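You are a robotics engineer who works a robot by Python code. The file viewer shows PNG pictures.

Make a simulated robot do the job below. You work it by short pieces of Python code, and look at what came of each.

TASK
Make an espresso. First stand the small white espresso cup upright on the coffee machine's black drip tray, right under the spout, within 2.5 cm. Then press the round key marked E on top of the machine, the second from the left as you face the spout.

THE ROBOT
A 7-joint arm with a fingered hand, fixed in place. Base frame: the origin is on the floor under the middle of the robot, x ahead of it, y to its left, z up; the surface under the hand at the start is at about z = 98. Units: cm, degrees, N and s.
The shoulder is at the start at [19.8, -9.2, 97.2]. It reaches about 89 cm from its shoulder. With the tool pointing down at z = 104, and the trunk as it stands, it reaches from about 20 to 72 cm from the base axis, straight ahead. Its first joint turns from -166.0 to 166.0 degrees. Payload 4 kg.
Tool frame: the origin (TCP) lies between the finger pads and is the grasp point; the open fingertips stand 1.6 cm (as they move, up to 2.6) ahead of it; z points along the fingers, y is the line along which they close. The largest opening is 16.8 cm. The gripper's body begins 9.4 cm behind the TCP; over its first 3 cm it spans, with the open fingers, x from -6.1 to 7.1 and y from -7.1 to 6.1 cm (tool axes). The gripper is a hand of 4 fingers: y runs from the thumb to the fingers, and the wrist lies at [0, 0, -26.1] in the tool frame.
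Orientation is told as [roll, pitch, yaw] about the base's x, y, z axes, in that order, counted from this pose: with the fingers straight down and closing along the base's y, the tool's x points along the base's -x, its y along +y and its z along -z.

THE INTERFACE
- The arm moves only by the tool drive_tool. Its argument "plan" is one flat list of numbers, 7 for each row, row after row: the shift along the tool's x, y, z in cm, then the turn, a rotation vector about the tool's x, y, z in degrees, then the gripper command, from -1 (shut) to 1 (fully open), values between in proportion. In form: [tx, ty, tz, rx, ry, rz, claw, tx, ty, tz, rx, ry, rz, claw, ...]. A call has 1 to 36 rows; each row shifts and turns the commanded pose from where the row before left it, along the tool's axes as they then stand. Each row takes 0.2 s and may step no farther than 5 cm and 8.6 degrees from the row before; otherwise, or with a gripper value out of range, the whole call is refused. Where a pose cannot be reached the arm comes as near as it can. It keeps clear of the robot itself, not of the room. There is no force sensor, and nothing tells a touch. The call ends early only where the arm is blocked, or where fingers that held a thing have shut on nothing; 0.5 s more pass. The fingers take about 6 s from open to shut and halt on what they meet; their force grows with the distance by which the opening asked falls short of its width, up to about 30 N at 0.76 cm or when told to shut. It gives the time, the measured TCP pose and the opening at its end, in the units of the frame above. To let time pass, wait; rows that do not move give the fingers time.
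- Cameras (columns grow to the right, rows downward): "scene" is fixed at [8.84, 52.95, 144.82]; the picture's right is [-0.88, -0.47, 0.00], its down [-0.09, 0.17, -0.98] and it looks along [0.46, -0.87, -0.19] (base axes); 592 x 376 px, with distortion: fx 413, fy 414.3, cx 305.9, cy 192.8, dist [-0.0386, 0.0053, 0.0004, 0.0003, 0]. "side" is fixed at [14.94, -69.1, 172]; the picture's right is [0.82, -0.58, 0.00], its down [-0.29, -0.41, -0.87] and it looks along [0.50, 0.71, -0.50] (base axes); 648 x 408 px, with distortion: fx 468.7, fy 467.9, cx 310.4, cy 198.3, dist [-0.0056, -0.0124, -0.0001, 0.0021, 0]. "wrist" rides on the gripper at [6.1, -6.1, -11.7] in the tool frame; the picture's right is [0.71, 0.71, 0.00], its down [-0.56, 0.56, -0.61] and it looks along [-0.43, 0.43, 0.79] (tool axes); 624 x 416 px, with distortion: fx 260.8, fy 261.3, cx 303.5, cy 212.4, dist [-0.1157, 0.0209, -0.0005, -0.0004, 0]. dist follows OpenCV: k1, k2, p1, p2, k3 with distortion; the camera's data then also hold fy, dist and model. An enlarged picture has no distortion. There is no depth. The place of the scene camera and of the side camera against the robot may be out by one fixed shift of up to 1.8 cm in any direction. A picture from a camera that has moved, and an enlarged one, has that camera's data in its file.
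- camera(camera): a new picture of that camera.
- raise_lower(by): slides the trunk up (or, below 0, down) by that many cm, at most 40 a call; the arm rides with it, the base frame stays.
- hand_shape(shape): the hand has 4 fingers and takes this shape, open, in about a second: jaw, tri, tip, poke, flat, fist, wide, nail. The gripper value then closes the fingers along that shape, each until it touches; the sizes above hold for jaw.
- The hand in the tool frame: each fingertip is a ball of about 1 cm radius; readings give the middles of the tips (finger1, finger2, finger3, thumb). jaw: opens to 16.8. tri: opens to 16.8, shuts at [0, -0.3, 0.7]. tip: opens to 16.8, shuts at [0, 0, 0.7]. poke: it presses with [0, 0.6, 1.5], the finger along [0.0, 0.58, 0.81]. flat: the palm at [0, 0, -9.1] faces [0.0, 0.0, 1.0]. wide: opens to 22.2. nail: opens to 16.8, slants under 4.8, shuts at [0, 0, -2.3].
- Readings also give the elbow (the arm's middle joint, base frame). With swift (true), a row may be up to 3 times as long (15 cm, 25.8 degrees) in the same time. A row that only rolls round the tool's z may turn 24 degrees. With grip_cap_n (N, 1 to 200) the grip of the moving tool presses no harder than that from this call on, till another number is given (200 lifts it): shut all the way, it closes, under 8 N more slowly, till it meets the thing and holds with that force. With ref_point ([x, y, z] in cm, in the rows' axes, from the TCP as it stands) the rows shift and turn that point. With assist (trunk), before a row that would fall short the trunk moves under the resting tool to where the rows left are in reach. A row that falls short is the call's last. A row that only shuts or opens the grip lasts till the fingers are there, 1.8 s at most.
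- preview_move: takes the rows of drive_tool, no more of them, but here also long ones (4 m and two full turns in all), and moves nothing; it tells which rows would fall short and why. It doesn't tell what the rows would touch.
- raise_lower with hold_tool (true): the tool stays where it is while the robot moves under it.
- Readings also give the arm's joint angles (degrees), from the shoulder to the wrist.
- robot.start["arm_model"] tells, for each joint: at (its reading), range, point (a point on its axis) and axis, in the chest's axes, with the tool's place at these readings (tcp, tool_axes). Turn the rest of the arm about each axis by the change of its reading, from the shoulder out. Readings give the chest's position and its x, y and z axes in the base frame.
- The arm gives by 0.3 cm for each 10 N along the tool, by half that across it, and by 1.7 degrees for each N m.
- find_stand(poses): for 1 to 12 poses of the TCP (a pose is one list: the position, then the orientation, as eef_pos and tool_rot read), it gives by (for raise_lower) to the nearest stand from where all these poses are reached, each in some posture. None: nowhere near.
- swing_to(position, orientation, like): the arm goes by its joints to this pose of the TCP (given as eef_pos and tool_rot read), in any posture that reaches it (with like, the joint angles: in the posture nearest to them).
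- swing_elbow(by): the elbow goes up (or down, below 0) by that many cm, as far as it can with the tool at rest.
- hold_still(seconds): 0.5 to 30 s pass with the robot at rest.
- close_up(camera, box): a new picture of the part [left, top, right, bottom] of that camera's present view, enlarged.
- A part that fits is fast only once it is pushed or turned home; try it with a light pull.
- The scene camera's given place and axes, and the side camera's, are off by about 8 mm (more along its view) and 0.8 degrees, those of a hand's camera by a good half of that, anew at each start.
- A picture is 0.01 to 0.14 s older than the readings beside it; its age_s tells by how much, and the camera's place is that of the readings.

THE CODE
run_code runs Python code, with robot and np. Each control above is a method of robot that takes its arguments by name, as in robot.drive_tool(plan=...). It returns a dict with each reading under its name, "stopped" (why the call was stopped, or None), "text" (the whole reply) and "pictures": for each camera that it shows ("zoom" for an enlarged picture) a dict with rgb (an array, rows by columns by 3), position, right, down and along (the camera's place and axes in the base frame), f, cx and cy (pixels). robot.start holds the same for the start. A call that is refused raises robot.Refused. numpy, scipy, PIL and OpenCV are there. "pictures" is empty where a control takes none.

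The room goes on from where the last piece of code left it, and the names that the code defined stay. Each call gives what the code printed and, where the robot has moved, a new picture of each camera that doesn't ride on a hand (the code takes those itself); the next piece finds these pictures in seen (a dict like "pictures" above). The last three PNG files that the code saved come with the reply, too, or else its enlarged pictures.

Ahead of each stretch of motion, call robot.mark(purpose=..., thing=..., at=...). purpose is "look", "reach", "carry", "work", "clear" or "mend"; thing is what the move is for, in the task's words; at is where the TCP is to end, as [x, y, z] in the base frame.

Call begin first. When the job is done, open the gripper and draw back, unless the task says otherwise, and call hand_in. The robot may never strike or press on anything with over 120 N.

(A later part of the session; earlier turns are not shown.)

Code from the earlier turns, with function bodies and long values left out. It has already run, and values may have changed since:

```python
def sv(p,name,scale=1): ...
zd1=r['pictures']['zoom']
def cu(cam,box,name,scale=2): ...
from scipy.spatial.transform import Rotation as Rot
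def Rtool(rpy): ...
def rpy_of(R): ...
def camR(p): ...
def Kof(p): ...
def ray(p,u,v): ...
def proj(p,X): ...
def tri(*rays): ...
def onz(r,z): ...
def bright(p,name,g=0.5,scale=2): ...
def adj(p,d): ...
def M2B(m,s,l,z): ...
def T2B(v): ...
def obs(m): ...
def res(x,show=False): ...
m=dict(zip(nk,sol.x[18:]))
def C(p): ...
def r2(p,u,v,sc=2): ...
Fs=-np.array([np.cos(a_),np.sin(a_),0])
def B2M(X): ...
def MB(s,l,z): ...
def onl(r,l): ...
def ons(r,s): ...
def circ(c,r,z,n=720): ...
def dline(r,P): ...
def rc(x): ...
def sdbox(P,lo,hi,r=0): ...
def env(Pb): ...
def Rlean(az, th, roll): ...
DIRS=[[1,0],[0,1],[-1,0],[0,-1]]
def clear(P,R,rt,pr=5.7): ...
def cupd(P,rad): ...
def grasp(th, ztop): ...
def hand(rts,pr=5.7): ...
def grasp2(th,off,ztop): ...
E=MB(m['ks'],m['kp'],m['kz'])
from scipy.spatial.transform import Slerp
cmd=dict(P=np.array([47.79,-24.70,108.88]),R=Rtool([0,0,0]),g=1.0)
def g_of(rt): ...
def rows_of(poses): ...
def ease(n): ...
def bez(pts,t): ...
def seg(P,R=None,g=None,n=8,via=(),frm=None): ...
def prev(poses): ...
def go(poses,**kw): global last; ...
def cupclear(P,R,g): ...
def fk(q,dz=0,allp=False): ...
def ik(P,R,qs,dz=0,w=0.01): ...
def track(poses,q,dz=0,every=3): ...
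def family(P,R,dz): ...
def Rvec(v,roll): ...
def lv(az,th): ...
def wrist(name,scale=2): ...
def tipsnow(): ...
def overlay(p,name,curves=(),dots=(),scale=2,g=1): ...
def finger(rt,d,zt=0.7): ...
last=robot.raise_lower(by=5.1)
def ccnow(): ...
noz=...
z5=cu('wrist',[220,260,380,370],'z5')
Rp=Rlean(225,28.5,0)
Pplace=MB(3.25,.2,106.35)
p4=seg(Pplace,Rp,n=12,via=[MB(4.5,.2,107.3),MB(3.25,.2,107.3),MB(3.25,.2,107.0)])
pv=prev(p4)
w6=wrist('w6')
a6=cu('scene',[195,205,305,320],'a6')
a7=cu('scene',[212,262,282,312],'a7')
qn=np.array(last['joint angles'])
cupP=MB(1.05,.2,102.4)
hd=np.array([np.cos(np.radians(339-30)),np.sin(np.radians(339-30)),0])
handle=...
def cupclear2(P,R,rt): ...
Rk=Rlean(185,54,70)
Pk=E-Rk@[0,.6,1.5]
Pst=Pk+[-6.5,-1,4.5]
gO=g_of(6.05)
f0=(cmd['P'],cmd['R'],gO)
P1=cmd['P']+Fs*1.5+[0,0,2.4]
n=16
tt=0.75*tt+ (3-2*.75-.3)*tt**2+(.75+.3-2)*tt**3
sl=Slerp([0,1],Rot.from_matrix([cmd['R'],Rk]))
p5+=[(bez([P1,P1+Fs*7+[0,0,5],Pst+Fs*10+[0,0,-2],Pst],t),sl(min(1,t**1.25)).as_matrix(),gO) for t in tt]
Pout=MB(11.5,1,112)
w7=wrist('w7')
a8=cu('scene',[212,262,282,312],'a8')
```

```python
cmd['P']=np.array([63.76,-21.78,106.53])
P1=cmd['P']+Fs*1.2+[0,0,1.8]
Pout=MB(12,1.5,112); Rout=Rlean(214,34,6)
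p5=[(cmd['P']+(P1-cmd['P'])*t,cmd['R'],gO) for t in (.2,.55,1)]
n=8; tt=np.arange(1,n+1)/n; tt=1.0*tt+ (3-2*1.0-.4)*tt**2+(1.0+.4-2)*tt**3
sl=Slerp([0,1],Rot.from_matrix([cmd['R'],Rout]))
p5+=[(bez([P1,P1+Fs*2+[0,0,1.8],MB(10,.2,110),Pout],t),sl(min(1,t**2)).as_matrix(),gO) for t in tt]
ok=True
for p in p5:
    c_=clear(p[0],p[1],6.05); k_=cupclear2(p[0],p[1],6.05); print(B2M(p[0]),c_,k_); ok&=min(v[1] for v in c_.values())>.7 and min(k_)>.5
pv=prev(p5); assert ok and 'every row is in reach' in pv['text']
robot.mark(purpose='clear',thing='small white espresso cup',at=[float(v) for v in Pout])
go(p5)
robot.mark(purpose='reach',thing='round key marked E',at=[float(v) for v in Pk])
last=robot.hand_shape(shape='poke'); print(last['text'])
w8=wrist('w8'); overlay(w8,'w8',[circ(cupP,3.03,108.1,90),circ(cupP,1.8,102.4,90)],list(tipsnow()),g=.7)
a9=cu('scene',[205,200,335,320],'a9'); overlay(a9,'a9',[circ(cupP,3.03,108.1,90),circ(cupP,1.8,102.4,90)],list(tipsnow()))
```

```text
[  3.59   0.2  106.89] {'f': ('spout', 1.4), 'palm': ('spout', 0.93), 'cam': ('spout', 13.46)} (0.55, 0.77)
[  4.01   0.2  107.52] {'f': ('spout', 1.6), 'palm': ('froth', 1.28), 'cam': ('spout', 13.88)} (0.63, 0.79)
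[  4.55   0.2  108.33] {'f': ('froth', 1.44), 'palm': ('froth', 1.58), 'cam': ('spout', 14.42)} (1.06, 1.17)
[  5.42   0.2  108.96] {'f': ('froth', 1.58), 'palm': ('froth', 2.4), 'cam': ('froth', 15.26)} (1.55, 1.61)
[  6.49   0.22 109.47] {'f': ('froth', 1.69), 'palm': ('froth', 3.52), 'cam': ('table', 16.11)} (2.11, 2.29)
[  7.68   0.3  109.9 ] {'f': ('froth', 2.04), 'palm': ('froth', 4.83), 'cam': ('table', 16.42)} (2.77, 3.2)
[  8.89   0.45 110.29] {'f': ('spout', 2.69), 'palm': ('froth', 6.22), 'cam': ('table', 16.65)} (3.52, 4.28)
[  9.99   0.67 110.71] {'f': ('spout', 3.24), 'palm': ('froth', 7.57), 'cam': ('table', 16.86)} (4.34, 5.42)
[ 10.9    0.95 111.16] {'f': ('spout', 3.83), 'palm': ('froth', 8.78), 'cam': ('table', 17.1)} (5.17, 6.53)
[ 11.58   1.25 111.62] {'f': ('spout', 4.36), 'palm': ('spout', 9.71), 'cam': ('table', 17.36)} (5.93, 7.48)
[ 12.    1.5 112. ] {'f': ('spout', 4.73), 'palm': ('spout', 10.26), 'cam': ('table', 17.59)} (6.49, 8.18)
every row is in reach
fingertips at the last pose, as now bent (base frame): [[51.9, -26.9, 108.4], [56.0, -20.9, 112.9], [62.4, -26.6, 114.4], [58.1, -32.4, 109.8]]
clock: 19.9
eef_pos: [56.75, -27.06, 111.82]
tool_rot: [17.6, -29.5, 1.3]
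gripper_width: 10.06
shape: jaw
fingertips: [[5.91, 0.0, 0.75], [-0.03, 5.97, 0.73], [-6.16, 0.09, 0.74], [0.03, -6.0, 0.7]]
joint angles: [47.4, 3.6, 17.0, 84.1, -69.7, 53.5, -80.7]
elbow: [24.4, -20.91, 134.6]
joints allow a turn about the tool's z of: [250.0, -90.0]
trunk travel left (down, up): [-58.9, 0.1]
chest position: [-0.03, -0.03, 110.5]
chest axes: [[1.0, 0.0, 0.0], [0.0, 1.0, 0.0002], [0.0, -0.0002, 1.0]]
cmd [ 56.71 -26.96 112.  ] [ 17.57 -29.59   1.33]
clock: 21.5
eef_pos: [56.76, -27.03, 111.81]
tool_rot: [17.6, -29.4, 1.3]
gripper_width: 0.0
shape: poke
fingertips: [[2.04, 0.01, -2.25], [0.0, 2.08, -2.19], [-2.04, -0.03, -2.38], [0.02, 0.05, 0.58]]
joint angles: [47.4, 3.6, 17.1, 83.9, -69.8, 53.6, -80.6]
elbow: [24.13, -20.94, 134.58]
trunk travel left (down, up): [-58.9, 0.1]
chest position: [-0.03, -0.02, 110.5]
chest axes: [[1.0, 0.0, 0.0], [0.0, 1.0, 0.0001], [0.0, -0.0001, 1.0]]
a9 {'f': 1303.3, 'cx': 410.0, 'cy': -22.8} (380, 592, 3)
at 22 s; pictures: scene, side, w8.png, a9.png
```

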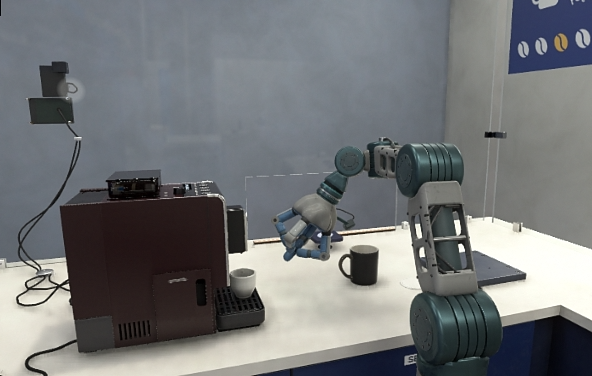

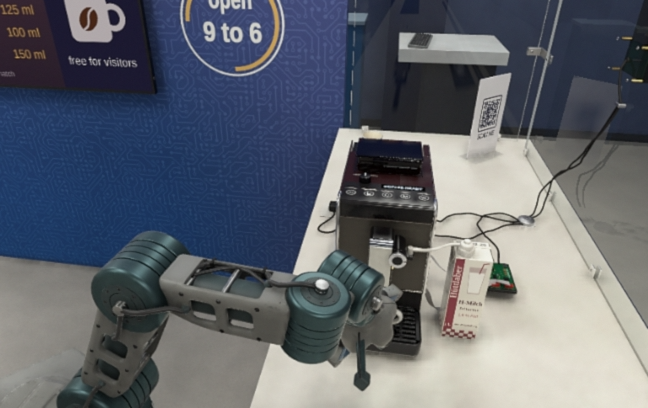

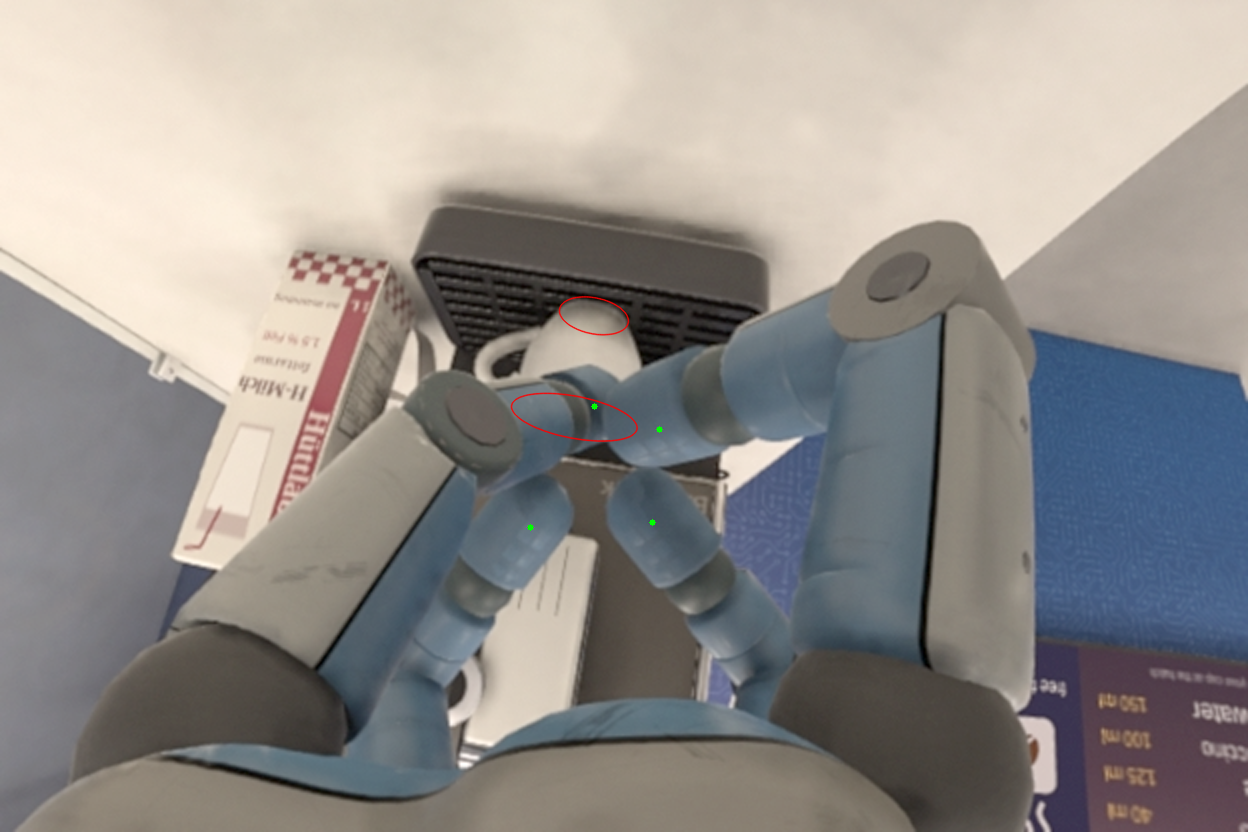

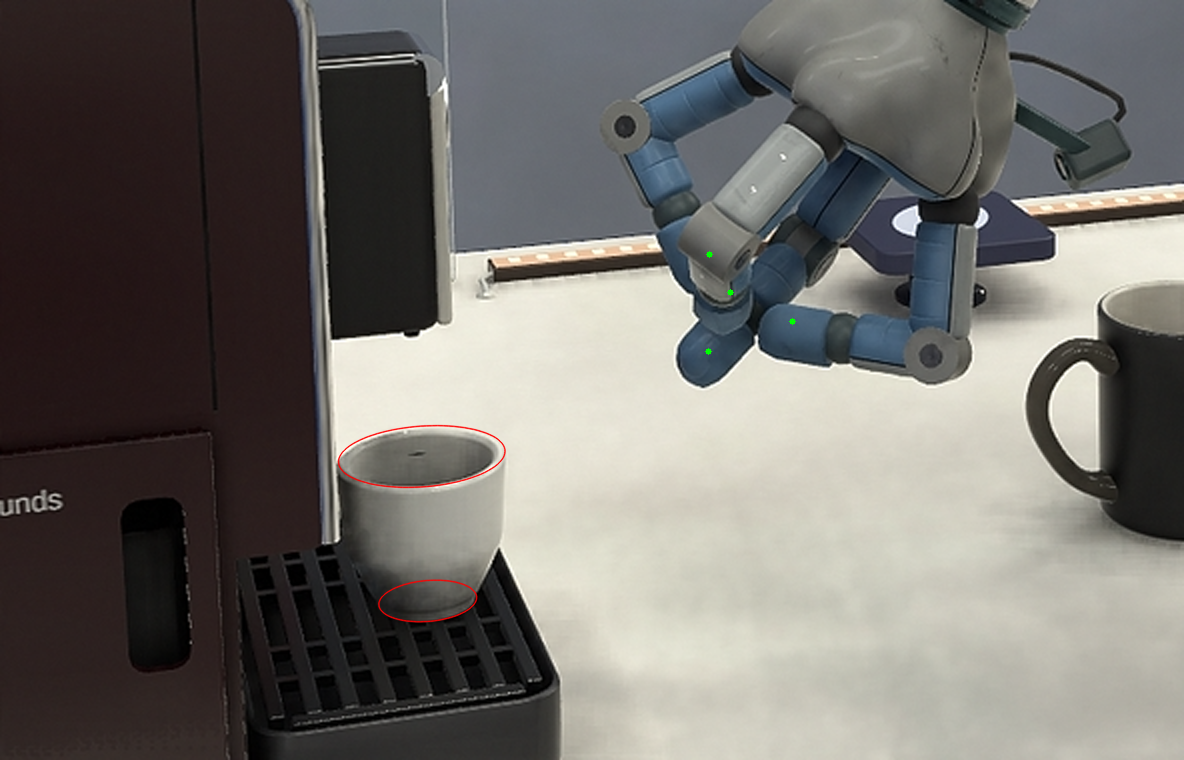

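```python
print('knob',B2M(tri(r2(zd1,222,188,1),r2(zs5,240,338))[0]))
for uv in [(721,447),(850,438),(930,460),(990,515),(1025,580),(1036,680)]: print('trim',onl(r2(zs5,*uv),8.86))
print('key',onl(r2(zs5,598,392),3.37),onl(r2(zs5,763,380),3.37),onl(r2(zs5,598,403),3.37))
def poke():
    F=[finger(2.05,d,-2.27) for d in DIRS[:3]]; T=finger(-0.03,DIRS[3],.65)
    pts=np.vstack([f[0] for f in F]); rad=np.concatenate([f[1] for f in F])
    h=hand(5); return dict(f=(pts,rad),thumb=(T[0][:-9],T[1][:-9]),palm=h['palm'],cam=h['cam'])
PK=poke()
def env2(Pb):
    e=env(Pb); P=B2M(Pb)
    q=np.c_[P[:,0]+5.2,P[:,2]-126.05]; d2=np.linalg.norm(np.maximum(q,0),axis=1)+np.minimum(q.max(1),0)-2.2
    w=np.c_[d2,np.abs(P[:,1])-9.2]; e['body']=np.linalg.norm(np.maximum(w,0),axis=1)+np.minimum(w.max(1),0)
    e['trim']=np.hypot(np.hypot(d2-.05,np.abs(P[:,1])-8.86),np.maximum(-6.5-P[:,0],0))-.4
    for i in (0,2,3,4):
        w=np.c_[np.hypot(P[:,0]-m['ks'],P[:,1]-(2-i)*m['kp'])-1.1,P[:,2]-m['kz']]; e['key%d'%i]=np.linalg.norm(np.maximum(w,0),axis=1)
    w=np.c_[np.hypot(P[:,0]+12,P[:,1]-4.6)-1.5,P[:,2]-130]; e['knob']=np.linalg.norm(np.maximum(w,0),axis=1)
    return e
def clear2(P,R):
    out={}
    for k,(pts,rad) in PK.items():
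        e=env2(P+pts@R.T); n=min(e,key=lambda n:(e[n]-rad).min()); out[k]=(n,round(float((e[n]-rad).min()),2))
    return out
TT=np.array([0,.03,.65])
def Ppress(R): return E+[0,0,1.0]-R@TT
res_=[]
for az in (160,170,180,190,200,210):
    for th in range(34,66,2):
        R=Rlean(az,th,0); q,e=ik(Ppress(R)+[0,0,1.8],R,np.array([20,0,15,55,-20,60,-90.]),5.33)
        if e<.1 and q[3]>35 and abs(q[4])<78: break
    best=[]
    for roll in range(-150,91,10):
        R=Rlean(az,th,roll); c_=clear2(Ppress(R),R); best.append((min(v[1] for v in c_.values()),roll,c_['f'],c_['thumb']))
    best.sort(reverse=True); print(az,th,q.round(0)); [print('    ',b) for b in best[:5]]
```

```text
knob [-11.86   4.49 129.52]
trim [ -6.49   8.86 128.63]
trim [ -5.     8.86 128.64]
trim [ -4.08   8.86 128.32]
trim [ -3.4    8.86 127.6 ]
trim [ -3.03   8.86 126.78]
trim [ -2.95   8.86 125.54]
key [ -7.64   3.37 128.41] [ -5.62   3.37 128.44] [ -7.65   3.37 128.27]
160 36 [ -3.  24.  18.  38. -32.  88. -79.]
     (1.61, 10, ('body', 1.61), ('body', 1.92))
     (1.56, 20, ('trim', 1.56), ('body', 2.02))
     (1.38, 0, ('trim', 1.38), ('body', 1.81))
     (1.36, 90, ('trim', 1.36), ('body', 2.23))
     (1.1, 30, ('trim', 1.1), ('body', 2.11))
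170 34 [ 19.  -8.  15.  42. -10.  89. -90.]
     (1.79, 20, ('body', 1.79), ('body', 1.94))
     (1.66, 10, ('body', 1.66), ('body', 1.83))
     (1.57, 90, ('body', 1.57), ('body', 2.26))
     (1.56, 0, ('body', 1.56), ('body', 1.72))
     (1.52, 30, ('trim', 1.52), ('body', 2.03))
180 42 [ 32. -19.   8.  57. -30.  72. -71.]
     (1.34, 20, ('body', 1.34), ('body', 1.73))
     (1.28, 30, ('trim', 1.28), ('body', 1.86))
     (1.21, 10, ('body', 1.21), ('body', 1.6))
     (1.08, 90, ('body', 1.08), ('body', 2.26))
     (1.08, 0, ('body', 1.08), ('body', 1.46))
190 48 [ 38. -16.   8.  61. -49.  59. -58.]
     (1.13, 30, ('body', 1.13), ('body', 1.64))
     (1.01, 20, ('body', 1.01), ('body', 1.49))
     (0.92, -150, ('body', 1.11), ('key0', 0.92))
     (0.89, 10, ('body', 0.89), ('body', 1.34))
     (0.83, 40, ('trim', 0.83), ('body', 1.78))
200 54 [ 41. -12.  10.  61. -63.  46. -50.]
     (0.91, 40, ('body', 0.91), ('body', 1.53))
     (0.87, -140, ('body', 0.89), ('key0', 0.87))
     (0.8, 30, ('body', 0.8), ('body', 1.37))
     (0.78, -150, ('body', 0.78), ('key0', 0.99))
     (0.72, -130, ('body', 1.02), ('body', 0.72))
210 60 [ 43.  -8.  17.  57. -75.  36. -42.]
     (0.65, 50, ('body', 0.65), ('body', 1.4))
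     (0.63, -130, ('body', 0.63), ('body', 0.7))
     (0.55, 40, ('body', 0.55), ('body', 1.23))
     (0.54, -140, ('body', 0.54), ('body', 0.87))
     (0.53, -120, ('body', 0.74), ('body', 0.53))
at 22 s; pictures: none, as the robot has not moved
```

```python
cmd['g']=1.0; cmd['P']=np.array([56.74,-27.02,111.87])
Rk=Rlean(170,40,17); Pk=Ppress(Rk); Ph=Pk+[0,0,1.5]
print(Pk,rpy_of(Rk),clear2(Pk,Rk))
n=17; sl=Slerp([0,1],Rot.from_matrix([cmd['R'],Rk]))
p6=[(bez([cmd['P'],MB(12,6,123),MB(4,9,134.5),Ph],t),sl(1-(1-t)**1.8).as_matrix(),1.0) for t in np.clip(ease(n),0,1)]
ok=True
for p in p6:
    c_=clear2(p[0],p[1]); print(B2M(p[0]),c_); ok&=min(v[1] for v in c_.values())>1.8
pv=prev(p6+[(Pk-[0,0,.5],Rk,1.0)]); track(p6,np.array(last['joint angles']),5.33,2); print(np.abs(rows_of(p6)).max(0))
assert ok and 'every row is in reach' in pv['text']
robot.mark(purpose='reach',thing='round key marked E',at=[float(v) for v in Ph])
go(p6)
kc=[circ(E,1.0,E[2],60)]
def keypics(tag):
    t=tipsnow(); print('thumb tip (machine frame)',B2M(t[3]),'E',B2M(E))
    a=cu('scene',[165,160,240,210],'ka'+tag); overlay(a,'ka'+tag,kc,list(t)+[E])
    b=cu('side',[325,150,435,220],'kb'+tag); overlay(b,'kb'+tag,kc,list(t)+[E])
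    w=wrist('kw'+tag); overlay(w,'kw'+tag,[circ(MB(m['ks'],(2-i)*m['kp'],0),1,E[2],60) for i in range(5)],list(t)+[E],g=.7)
    return a,b,w
ka1,kb1,kw1=keypics('1')
```

```text
[ 68.19 -12.44 129.96] [-20.85 -34.94  23.63] {'f': ('body', 1.44), 'thumb': ('body', 1.85), 'palm': ('trim', 6.63), 'cam': ('trim', 12.04)}
[ 12.     1.8  112.77] {'f': ('froth', 5.83), 'thumb': ('spout', 10.11), 'palm': ('spout', 10.21), 'cam': ('table', 18.52)}
[ 11.91   2.32 114.08] {'f': ('froth', 5.66), 'thumb': ('spout', 10.0), 'palm': ('spout', 10.22), 'cam': ('table', 20.03)}
[ 11.7    2.94 115.71] {'f': ('froth', 5.78), 'thumb': ('spout', 9.78), 'palm': ('spout', 10.43), 'cam': ('froth', 21.82)}
[ 11.32   3.63 117.61] {'f': ('spout', 5.74), 'thumb': ('spout', 9.41), 'palm': ('spout', 10.94), 'cam': ('spout', 21.44)}
[ 10.72   4.34 119.7 ] {'f': ('spout', 6.16), 'thumb': ('spout', 8.87), 'palm': ('spout', 11.76), 'cam': ('spout', 21.06)}
[  9.88   5.02 121.86] {'f': ('spout', 6.8), 'thumb': ('spout', 8.17), 'palm': ('trim', 12.77), 'cam': ('spout', 20.76)}
[  8.78   5.62 124.01] {'f': ('spout', 7.22), 'thumb': ('spout', 7.55), 'palm': ('trim', 12.51), 'cam': ('spout', 20.54)}
[  7.45   6.09 126.04] {'f': ('spout', 7.78), 'thumb': ('spout', 7.36), 'palm': ('trim', 12.39), 'cam': ('spout', 20.36)}
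[  5.91   6.4  127.85] {'f': ('trim', 7.53), 'thumb': ('spout', 7.55), 'palm': ('trim', 12.36), 'cam': ('spout', 20.18)}
[  4.21   6.51 129.38] {'f': ('trim', 6.59), 'thumb': ('spout', 7.81), 'palm': ('trim', 12.3), 'cam': ('spout', 19.93)}
[  2.4    6.43 130.55] {'f': ('trim', 5.7), 'thumb': ('body', 7.08), 'palm': ('trim', 12.13), 'cam': ('trim', 19.37)}
[  0.57   6.16 131.36] {'f': ('trim', 4.9), 'thumb': ('body', 6.13), 'palm': ('trim', 11.76), 'cam': ('trim', 18.22)}
[ -1.22   5.74 131.81] {'f': ('trim', 4.22), 'thumb': ('body', 5.29), 'palm': ('trim', 11.13), 'cam': ('trim', 17.03)}
[ -2.89   5.21 131.96] {'f': ('trim', 3.71), 'thumb': ('body', 4.57), 'palm': ('trim', 10.3), 'cam': ('trim', 15.84)}
[ -4.35   4.63 131.88] {'f': ('trim', 3.42), 'thumb': ('body', 4.0), 'palm': ('trim', 9.36), 'cam': ('trim', 14.74)}
[ -5.54   4.1  131.68] {'f': ('trim', 3.24), 'thumb': ('body', 3.59), 'palm': ('trim', 8.5), 'cam': ('trim', 13.8)}
[ -6.38   3.69 131.46] {'f': ('body', 2.9), 'thumb': ('body', 3.35), 'palm': ('trim', 7.84), 'cam': ('trim', 13.12)}
every row is in reach
fingertips at the last pose, as now bent (base frame): [[65.3, -12.8, 130.1], [66.4, -10.1, 130.6], [68.2, -11.4, 132.5], [68.5, -12.3, 129.0]]
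2 [ 47.   4.  11.  86. -68.  54. -82.] 0.0
4 [ 46.   3.   5.  87. -67.  56. -81.] 0.0
6 [ 44.   2.  -1.  83. -67.  60. -78.] 0.0
8 [ 40.   0.  -3.  77. -66.  65. -74.] 0.01
10 [ 35.  -1.  -3.  69. -62.  70. -73.] 0.0
12 [ 26.   3.   0.  62. -57.  74. -75.] 0.01
14 [ 15.  13.   5.  56. -53.  76. -78.] 0.02
16 [  7.  20.  10.  50. -51.  76. -80.] 0.01
17 [  5.  22.  12.  48. -50.  76. -80.] 0.01
[2.07 1.14 1.61 2.58 0.58 1.86 1.  ]
clock: 25.4
eef_pos: [67.88, -12.48, 131.38]
tool_rot: [-20.5, -34.9, 23.6]
gripper_width: 0.0
shape: poke
fingertips: [[2.13, 0.05, -2.61], [-0.02, 2.06, -2.74], [-2.04, -0.01, -2.65], [-0.02, -0.03, 0.69]]
joint angles: [5.4, 21.0, 11.1, 49.8, -48.6, 75.7, -82.0]
elbow: [30.21, -5.31, 135.64]
joints allow a turn about the tool's z of: [350.0, -110.0]
trunk travel left (down, up): [-58.9, 0.1]
chest position: [-0.02, -0.06, 110.4]
chest axes: [[1.0, 0.0, 0.0001], [0.0, 1.0, 0.0], [-0.0001, 0.0, 1.0]]
cmd [ 68.19 -12.44 131.46] [-20.85 -34.94  23.63]
thumb tip (machine frame) [ -6.39   3.49 130.87] E [ -6.63   3.37 128.45]
ka1 {'f': 3129.2, 'cx': 1082.4, 'cy': 249.3} (380, 592, 3)
kb1 {'f': 2746.5, 'cx': -83.5, 'cy': 283.4} (411, 648, 3)
at 25 s; pictures: scene, side, ka1.png, kb1.png, kw1.png
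```

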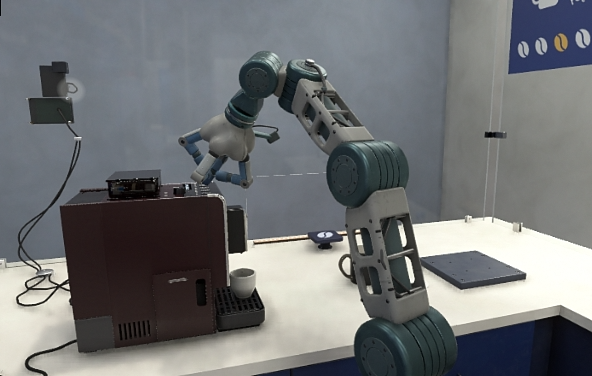

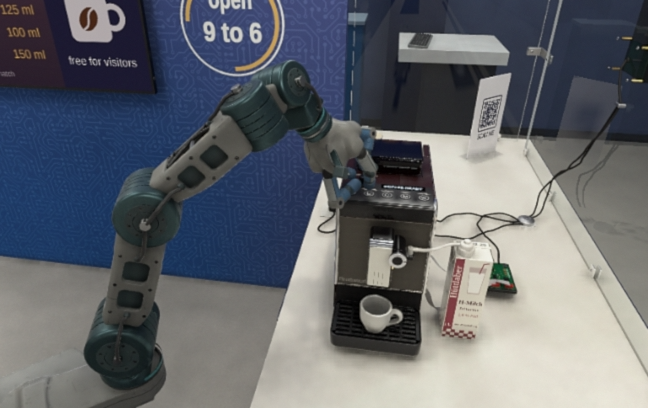

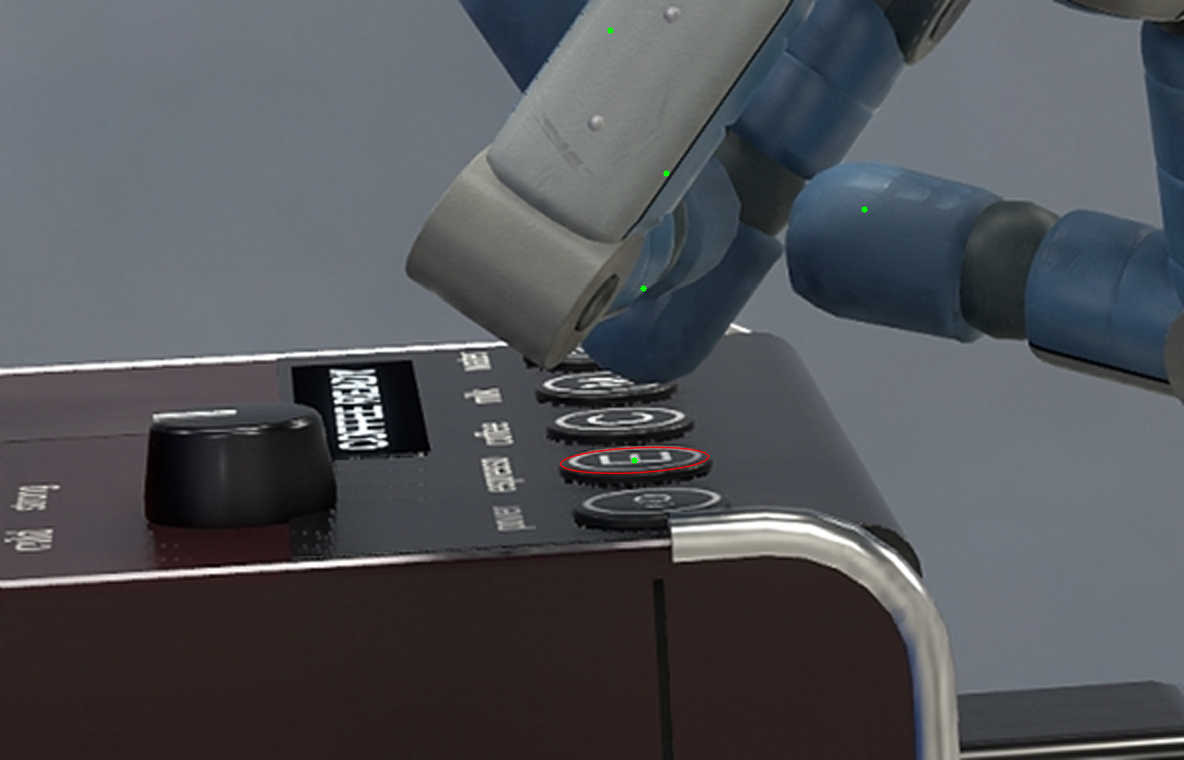

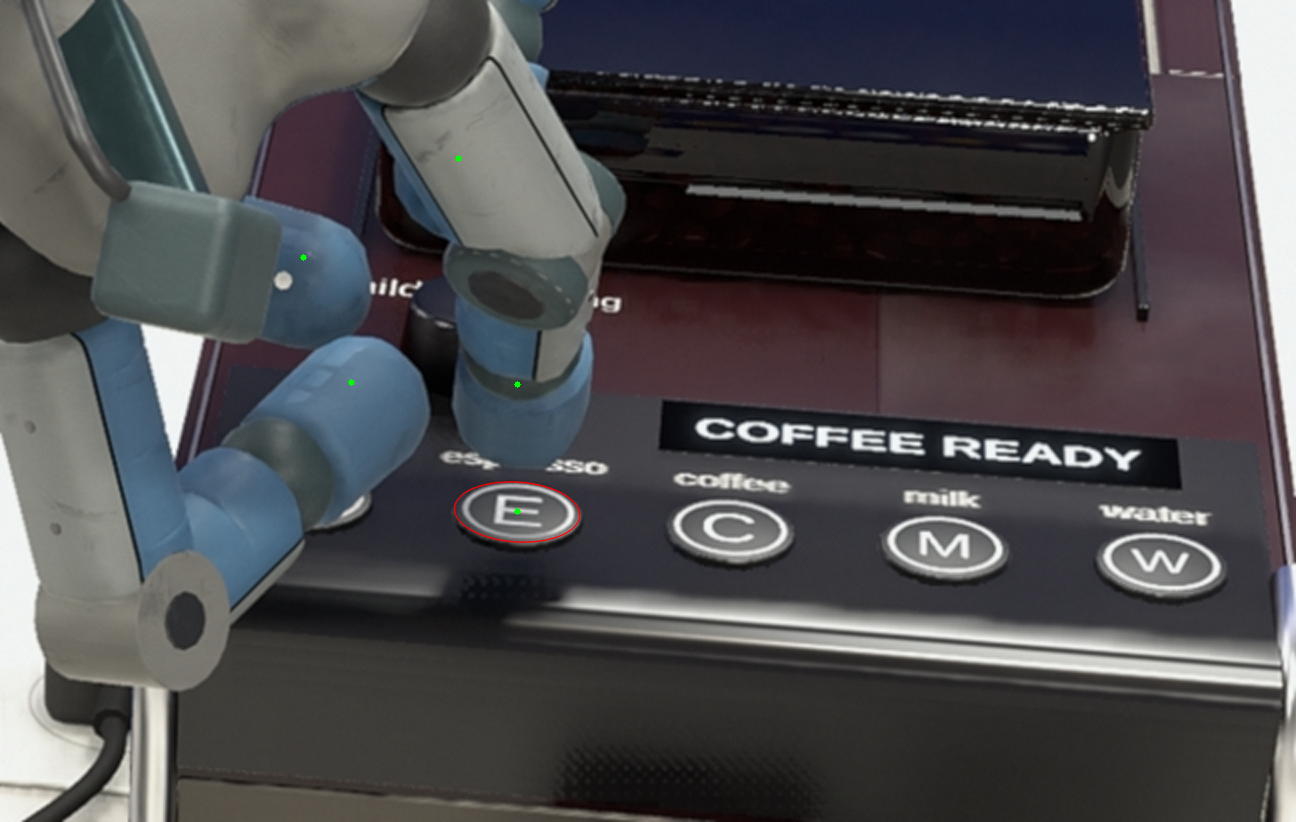

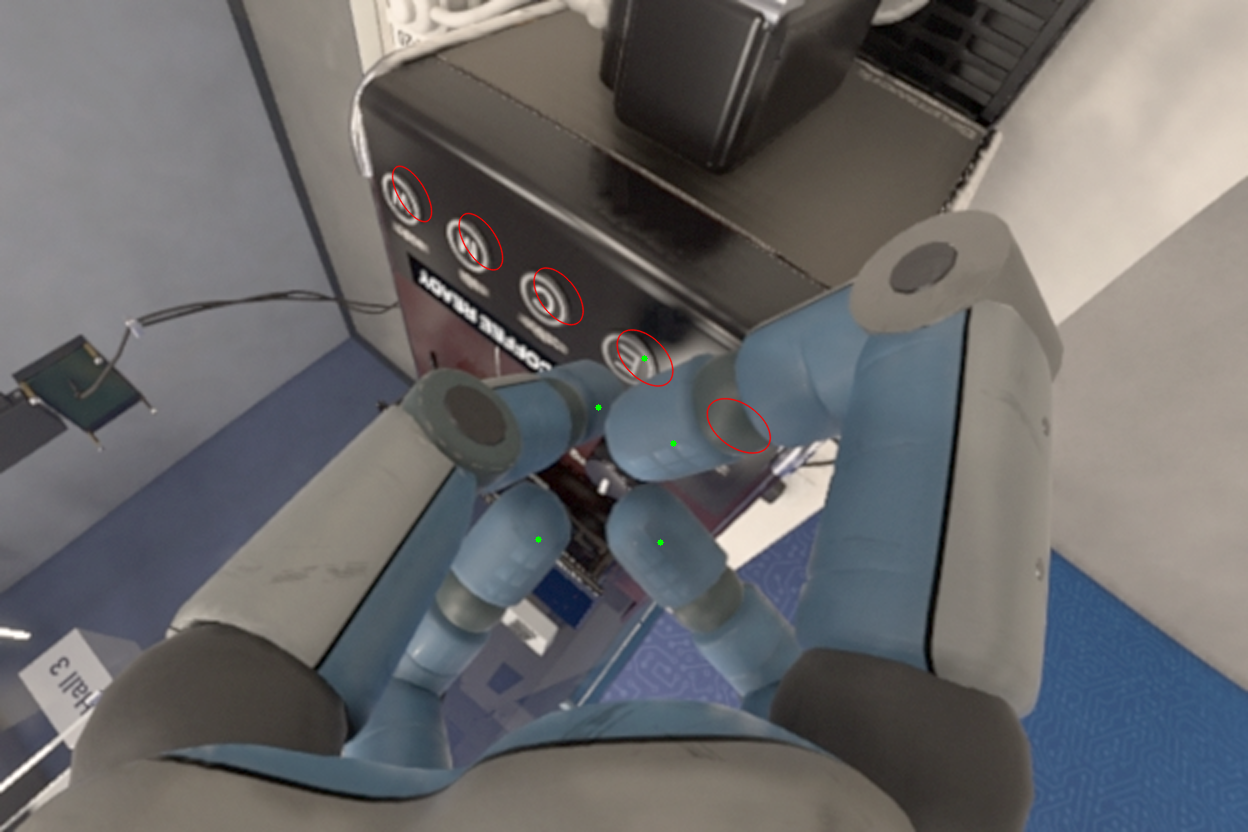

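```python
tipX,e=tri(r2(ka1,655,305),r2(kb1,522,400)); print(B2M(tipX),e)
dxy=np.r_[(E-tipX)[:2],0]; gap=tipX[2]-1.0-E[2]; print(dxy,gap); assert np.linalg.norm(dxy)<.7 and .9<gap<1.5
Pa=cmd['P'].copy(); Pd=Pa+dxy-[0,0,gap+.5]
robot.mark(purpose='work',thing='round key marked E',at=[float(v) for v in Pd])
zs=[.3,.7,gap,gap+.3,gap+.5]; fx=[.5,.95,1,1,1]
go([(Pa+dxy*f-[0,0,z],Rk,1.0) for z,f in zip(zs,fx)])
def disp(b): return b['rgb'][205:240,345:585].astype(float).mean(2)
def changed():
    b=robot.close_up(camera='side',box=[325,150,435,220])['pictures']['zoom']
    c_=np.corrcoef(disp(b).ravel(),disp(kb1).ravel())[0,1]; print('display corr',c_); return b,c_<.85
kb2,ch=changed()
if not ch:
    go([(Pd-[0,0,.3],Rk,1.0)]); kb2,ch=changed()
sv(kb2,'kb2.png',2)
Pu=Pa+dxy+[-.6,0,.4]
robot.mark(purpose='clear',thing='round key marked E',at=[float(v) for v in Pu])
go(seg(Pu,n=4,via=[Pa+dxy]))
kb3=cu('side',[325,150,435,220],'kb3')
a10=cu('scene',[205,235,295,310],'a10')
```

```text
[ -6.25   3.39 130.64] [0.03, 0.03]
[0.29 0.25 0.  ] 1.1826996267882919
clock: 26.7
eef_pos: [68.33, -11.92, 130.21]
tool_rot: [-21.1, -35.5, 24.0]
gripper_width: 0.0
shape: poke
fingertips: [[2.13, 0.05, -2.61], [-0.02, 2.06, -2.74], [-2.04, -0.01, -2.65], [0.0, -0.07, 0.69]]
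joint angles: [-7.5, 39.4, 12.4, 51.5, -50.2, 71.3, -85.4]
elbow: [30.23, -2.54, 135.46]
joints allow a turn about the tool's z of: [360.0, -120.0]
trunk travel left (down, up): [-58.9, 0.1]
chest position: [-0.06, -0.03, 110.41]
chest axes: [[1.0, 0.0, 0.0005], [0.0, 1.0, -0.0003], [-0.0005, 0.0003, 1.0]]
cmd [ 68.47 -12.19 129.78] [-20.85 -34.94  23.63]
display corr 0.42187992356651627
clock: 27.9
eef_pos: [67.83, -12.11, 131.9]
tool_rot: [-20.9, -34.9, 23.6]
gripper_width: 0.0
shape: poke
fingertips: [[2.13, 0.05, -2.61], [-0.02, 2.06, -2.74], [-2.04, -0.01, -2.65], [0.02, 0.02, 0.74]]
joint angles: [7.0, 17.8, 10.8, 48.9, -47.7, 77.3, -81.3]
elbow: [30.1, -5.58, 135.69]
joints allow a turn about the tool's z of: [350.0, -110.0]
trunk travel left (down, up): [-58.9, 0.1]
chest position: [-0.01, -0.08, 110.4]
chest axes: [[1.0, 0.0, -0.0001], [0.0, 1.0, 0.0002], [0.0001, -0.0002, 1.0]]
cmd [ 67.87 -12.19 131.86] [-20.85 -34.94  23.63]
kb3 {'f': 2746.5, 'cx': -83.5, 'cy': 283.4} (411, 648, 3)
a10 {'f': 2081.3, 'cx': 579.0, 'cy': -212.1} (380, 592, 3)
at 28 s; pictures: scene, side, kb2.png, kb3.png, a10.png
```

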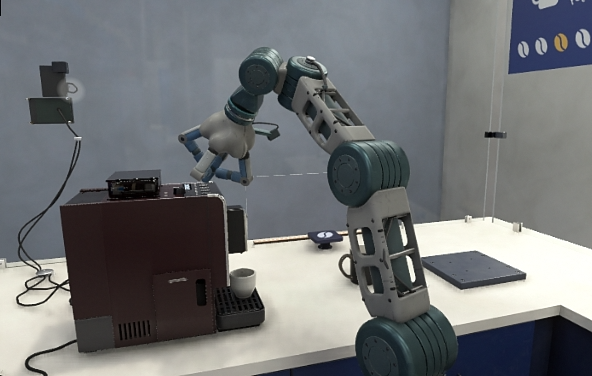

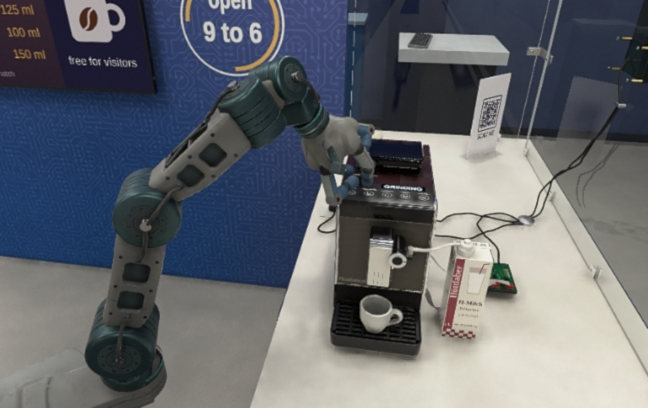

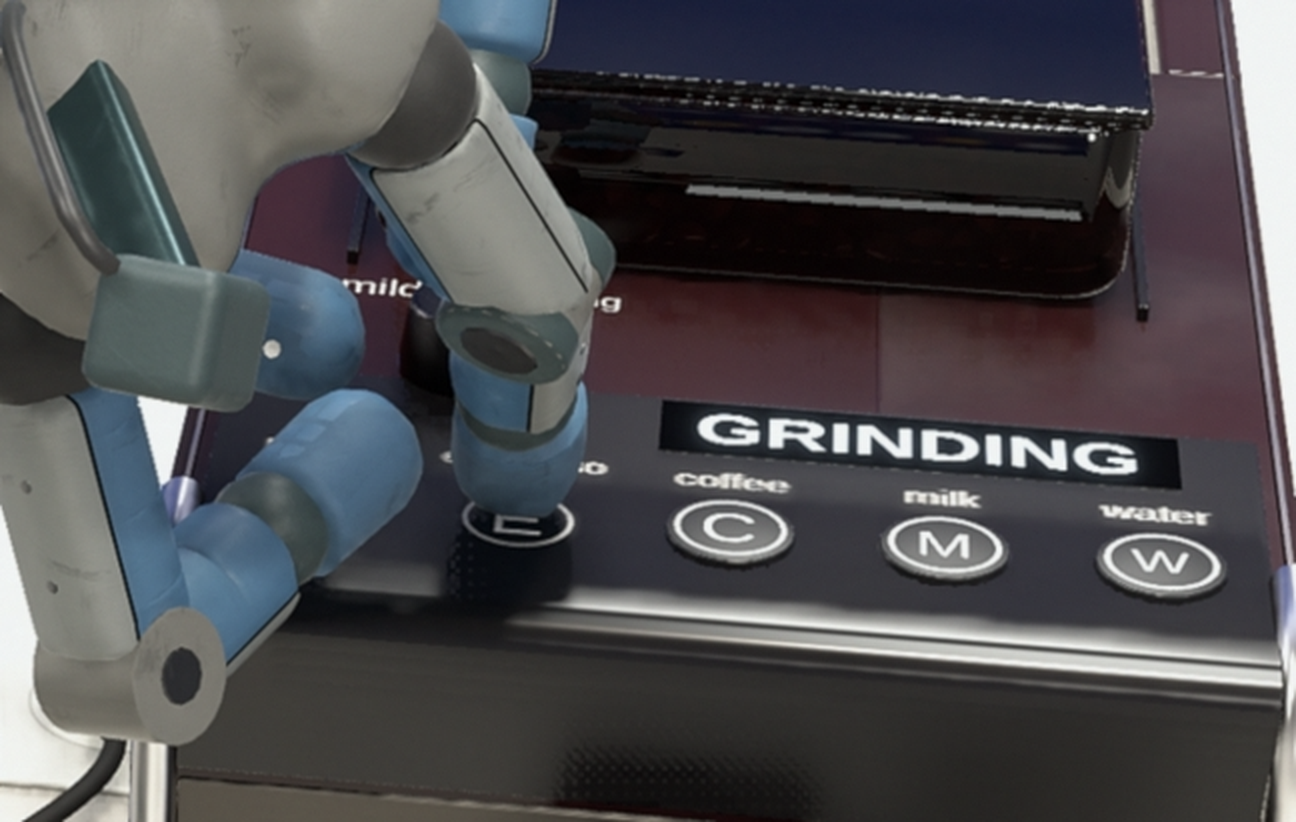

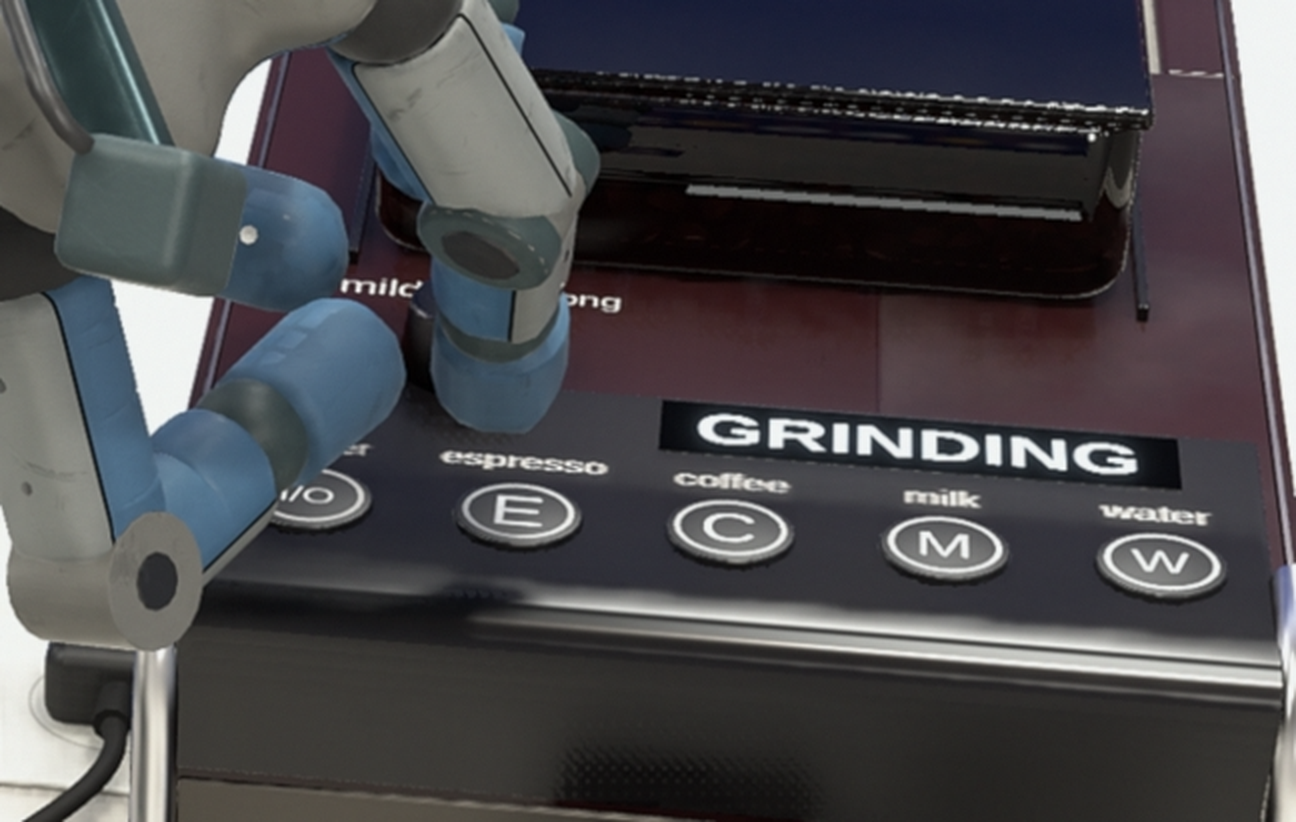

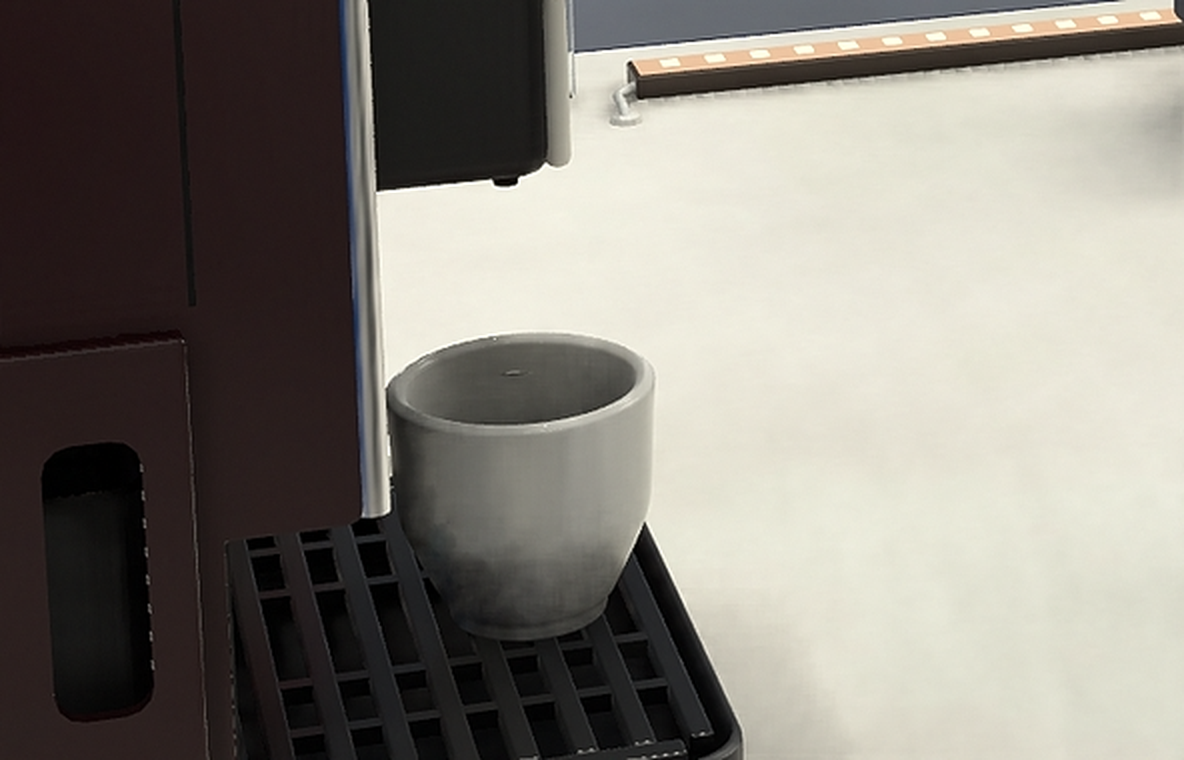

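```python
Pe=np.array([51.5,-13.5,134.0])
p7=seg(Pe,n=9,via=[cmd['P']+[-6,0,2]])
print([min(v[1] for v in clear2(p[0],p[1]).values()) for p in p7], clear(Pe,Rk,9.4))
pv=prev(p7); track(p7,np.array(last['joint angles']),5.25); assert 'every row is in reach' in pv['text']
robot.mark(purpose='clear',thing='coffee machine',at=[float(v) for v in Pe])
go(p7)
last=robot.hand_shape(shape='jaw'); print(last['gripper_width'])
last=robot.hold_still(seconds=6); print(last['clock'])
kb4=cu('side',[325,170,445,360],'kb4')
a11=cu('scene',[205,235,295,310],'a11')
```

```text
[3.62, 3.92, 4.45, 5.5, 6.91, 8.49, 10.22, 11.78, 12.81] {'f': ('body', 9.95), 'palm': ('body', 19.77), 'cam': ('body', 25.38)}
every row is in reach
fingertips at the last pose, as now bent (base frame): [[48.3, -13.8, 134.8], [49.4, -11.1, 135.5], [51.4, -12.5, 137.2], [51.9, -13.5, 133.5]]
3 [ 13.  12.   3.  56. -50.  77. -79.] 0.01
6 [ 28.  -4.  -9.  66. -53.  79. -75.] 0.01
9 [ 40. -19. -16.  72. -54.  81. -72.] 0.01
clock: 30.2
eef_pos: [51.45, -13.35, 134.15]
tool_rot: [-20.8, -35.0, 23.6]
gripper_width: 0.0
shape: poke
fingertips: [[2.13, 0.05, -2.61], [-0.02, 2.06, -2.74], [-2.04, -0.01, -2.65], [0.02, 0.02, 0.74]]
joint angles: [40.4, -19.9, -16.4, 71.9, -53.7, 81.6, -71.7]
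elbow: [14.88, -9.45, 136.76]
joints allow a turn about the tool's z of: [360.0, -130.0]
trunk travel left (down, up): [-58.9, 0.1]
chest position: [-0.01, -0.06, 110.4]
chest axes: [[1.0, 0.0, 0.0], [0.0, 1.0, 0.0], [0.0, 0.0, 1.0]]
cmd [ 51.5 -13.5 134. ] [-20.85 -34.94  23.63]
16.72
37.1
kb4 {'f': 1010.5, 'cx': 163.3, 'cy': 61.1} (411, 648, 3)
a11 {'f': 2081.3, 'cx': 579.0, 'cy': -212.1} (380, 592, 3)
at 37 s; pictures: scene, side, kb4.png, a11.png
```

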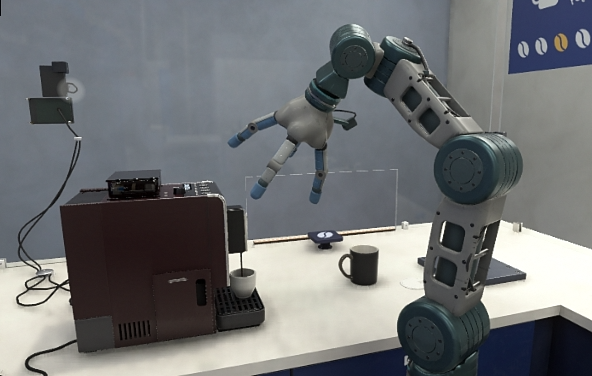

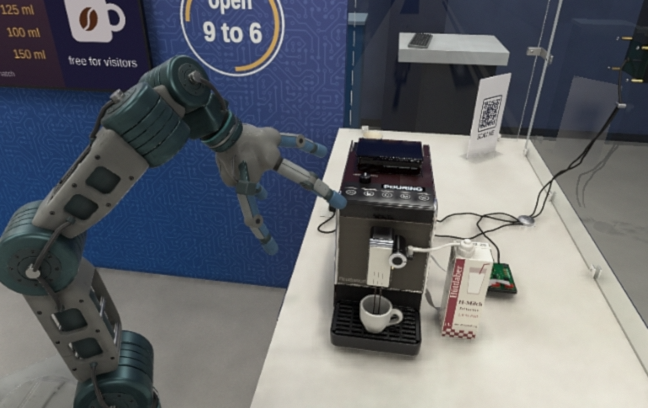

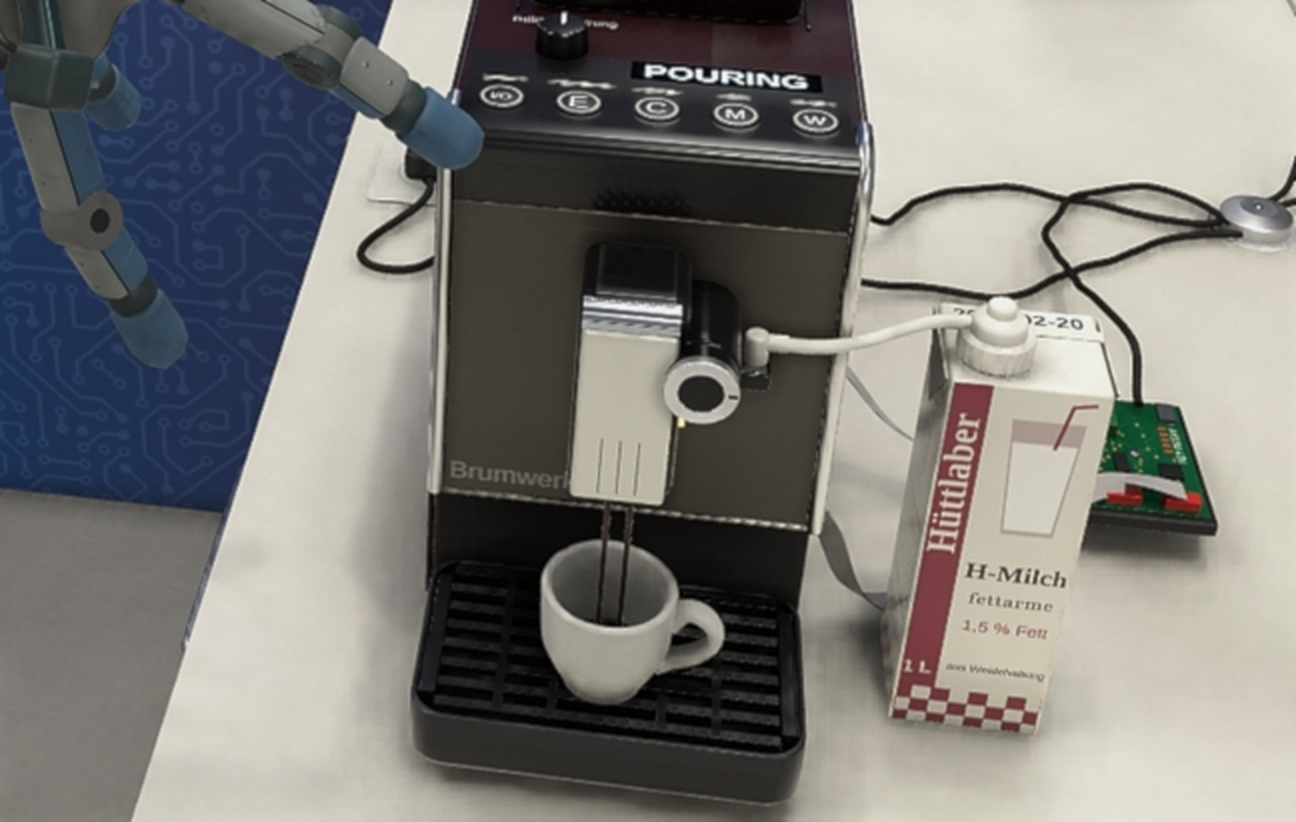

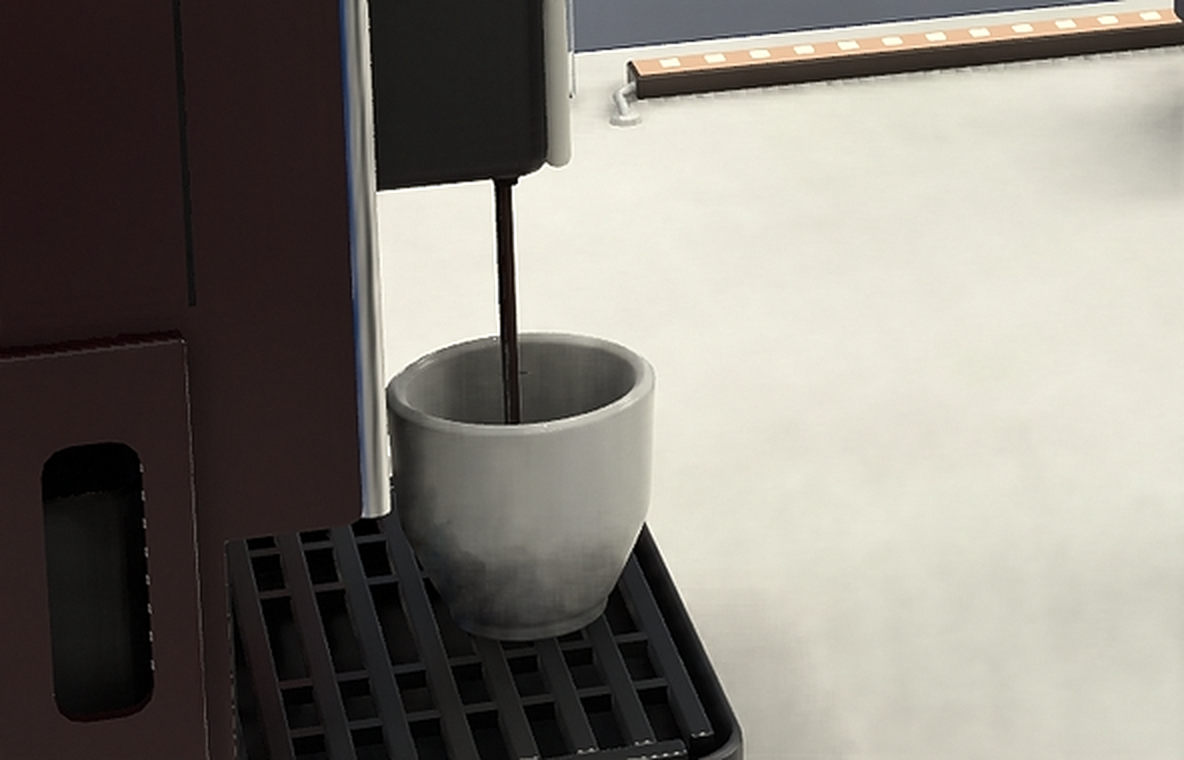

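```python
for i in range(10):
    last=robot.hold_still(seconds=3)
    a=robot.close_up(camera='scene',box=[205,235,295,310])['pictures']['zoom']
    v=a['rgb'][110:155,245:262].mean(2).min(); print(last['clock'],v)
    if v>150: break
kb5=cu('side',[325,170,445,360],'kb5'); sv(a,'a12.png',2)
X,e=tri(r2(a,521,382),r2(kb5,609,587)); print('rim centre',B2M(X),e,'off nozzles',np.hypot(*(B2M(X)[:2]-[.8,.2])))
```

```text
40.1 0.0
43.1 0.0
46.1 0.0
49.1 0.0
52.1 226.66666666666666
kb5 {'f': 1010.5, 'cx': 163.3, 'cy': 61.1} (411, 648, 3)
rim centre [  1.05   0.27 107.93] [0.04, 0.04] off nozzles 0.25649111410969294
at 52 s; pictures: scene, side, kb5.png, a12.png
```

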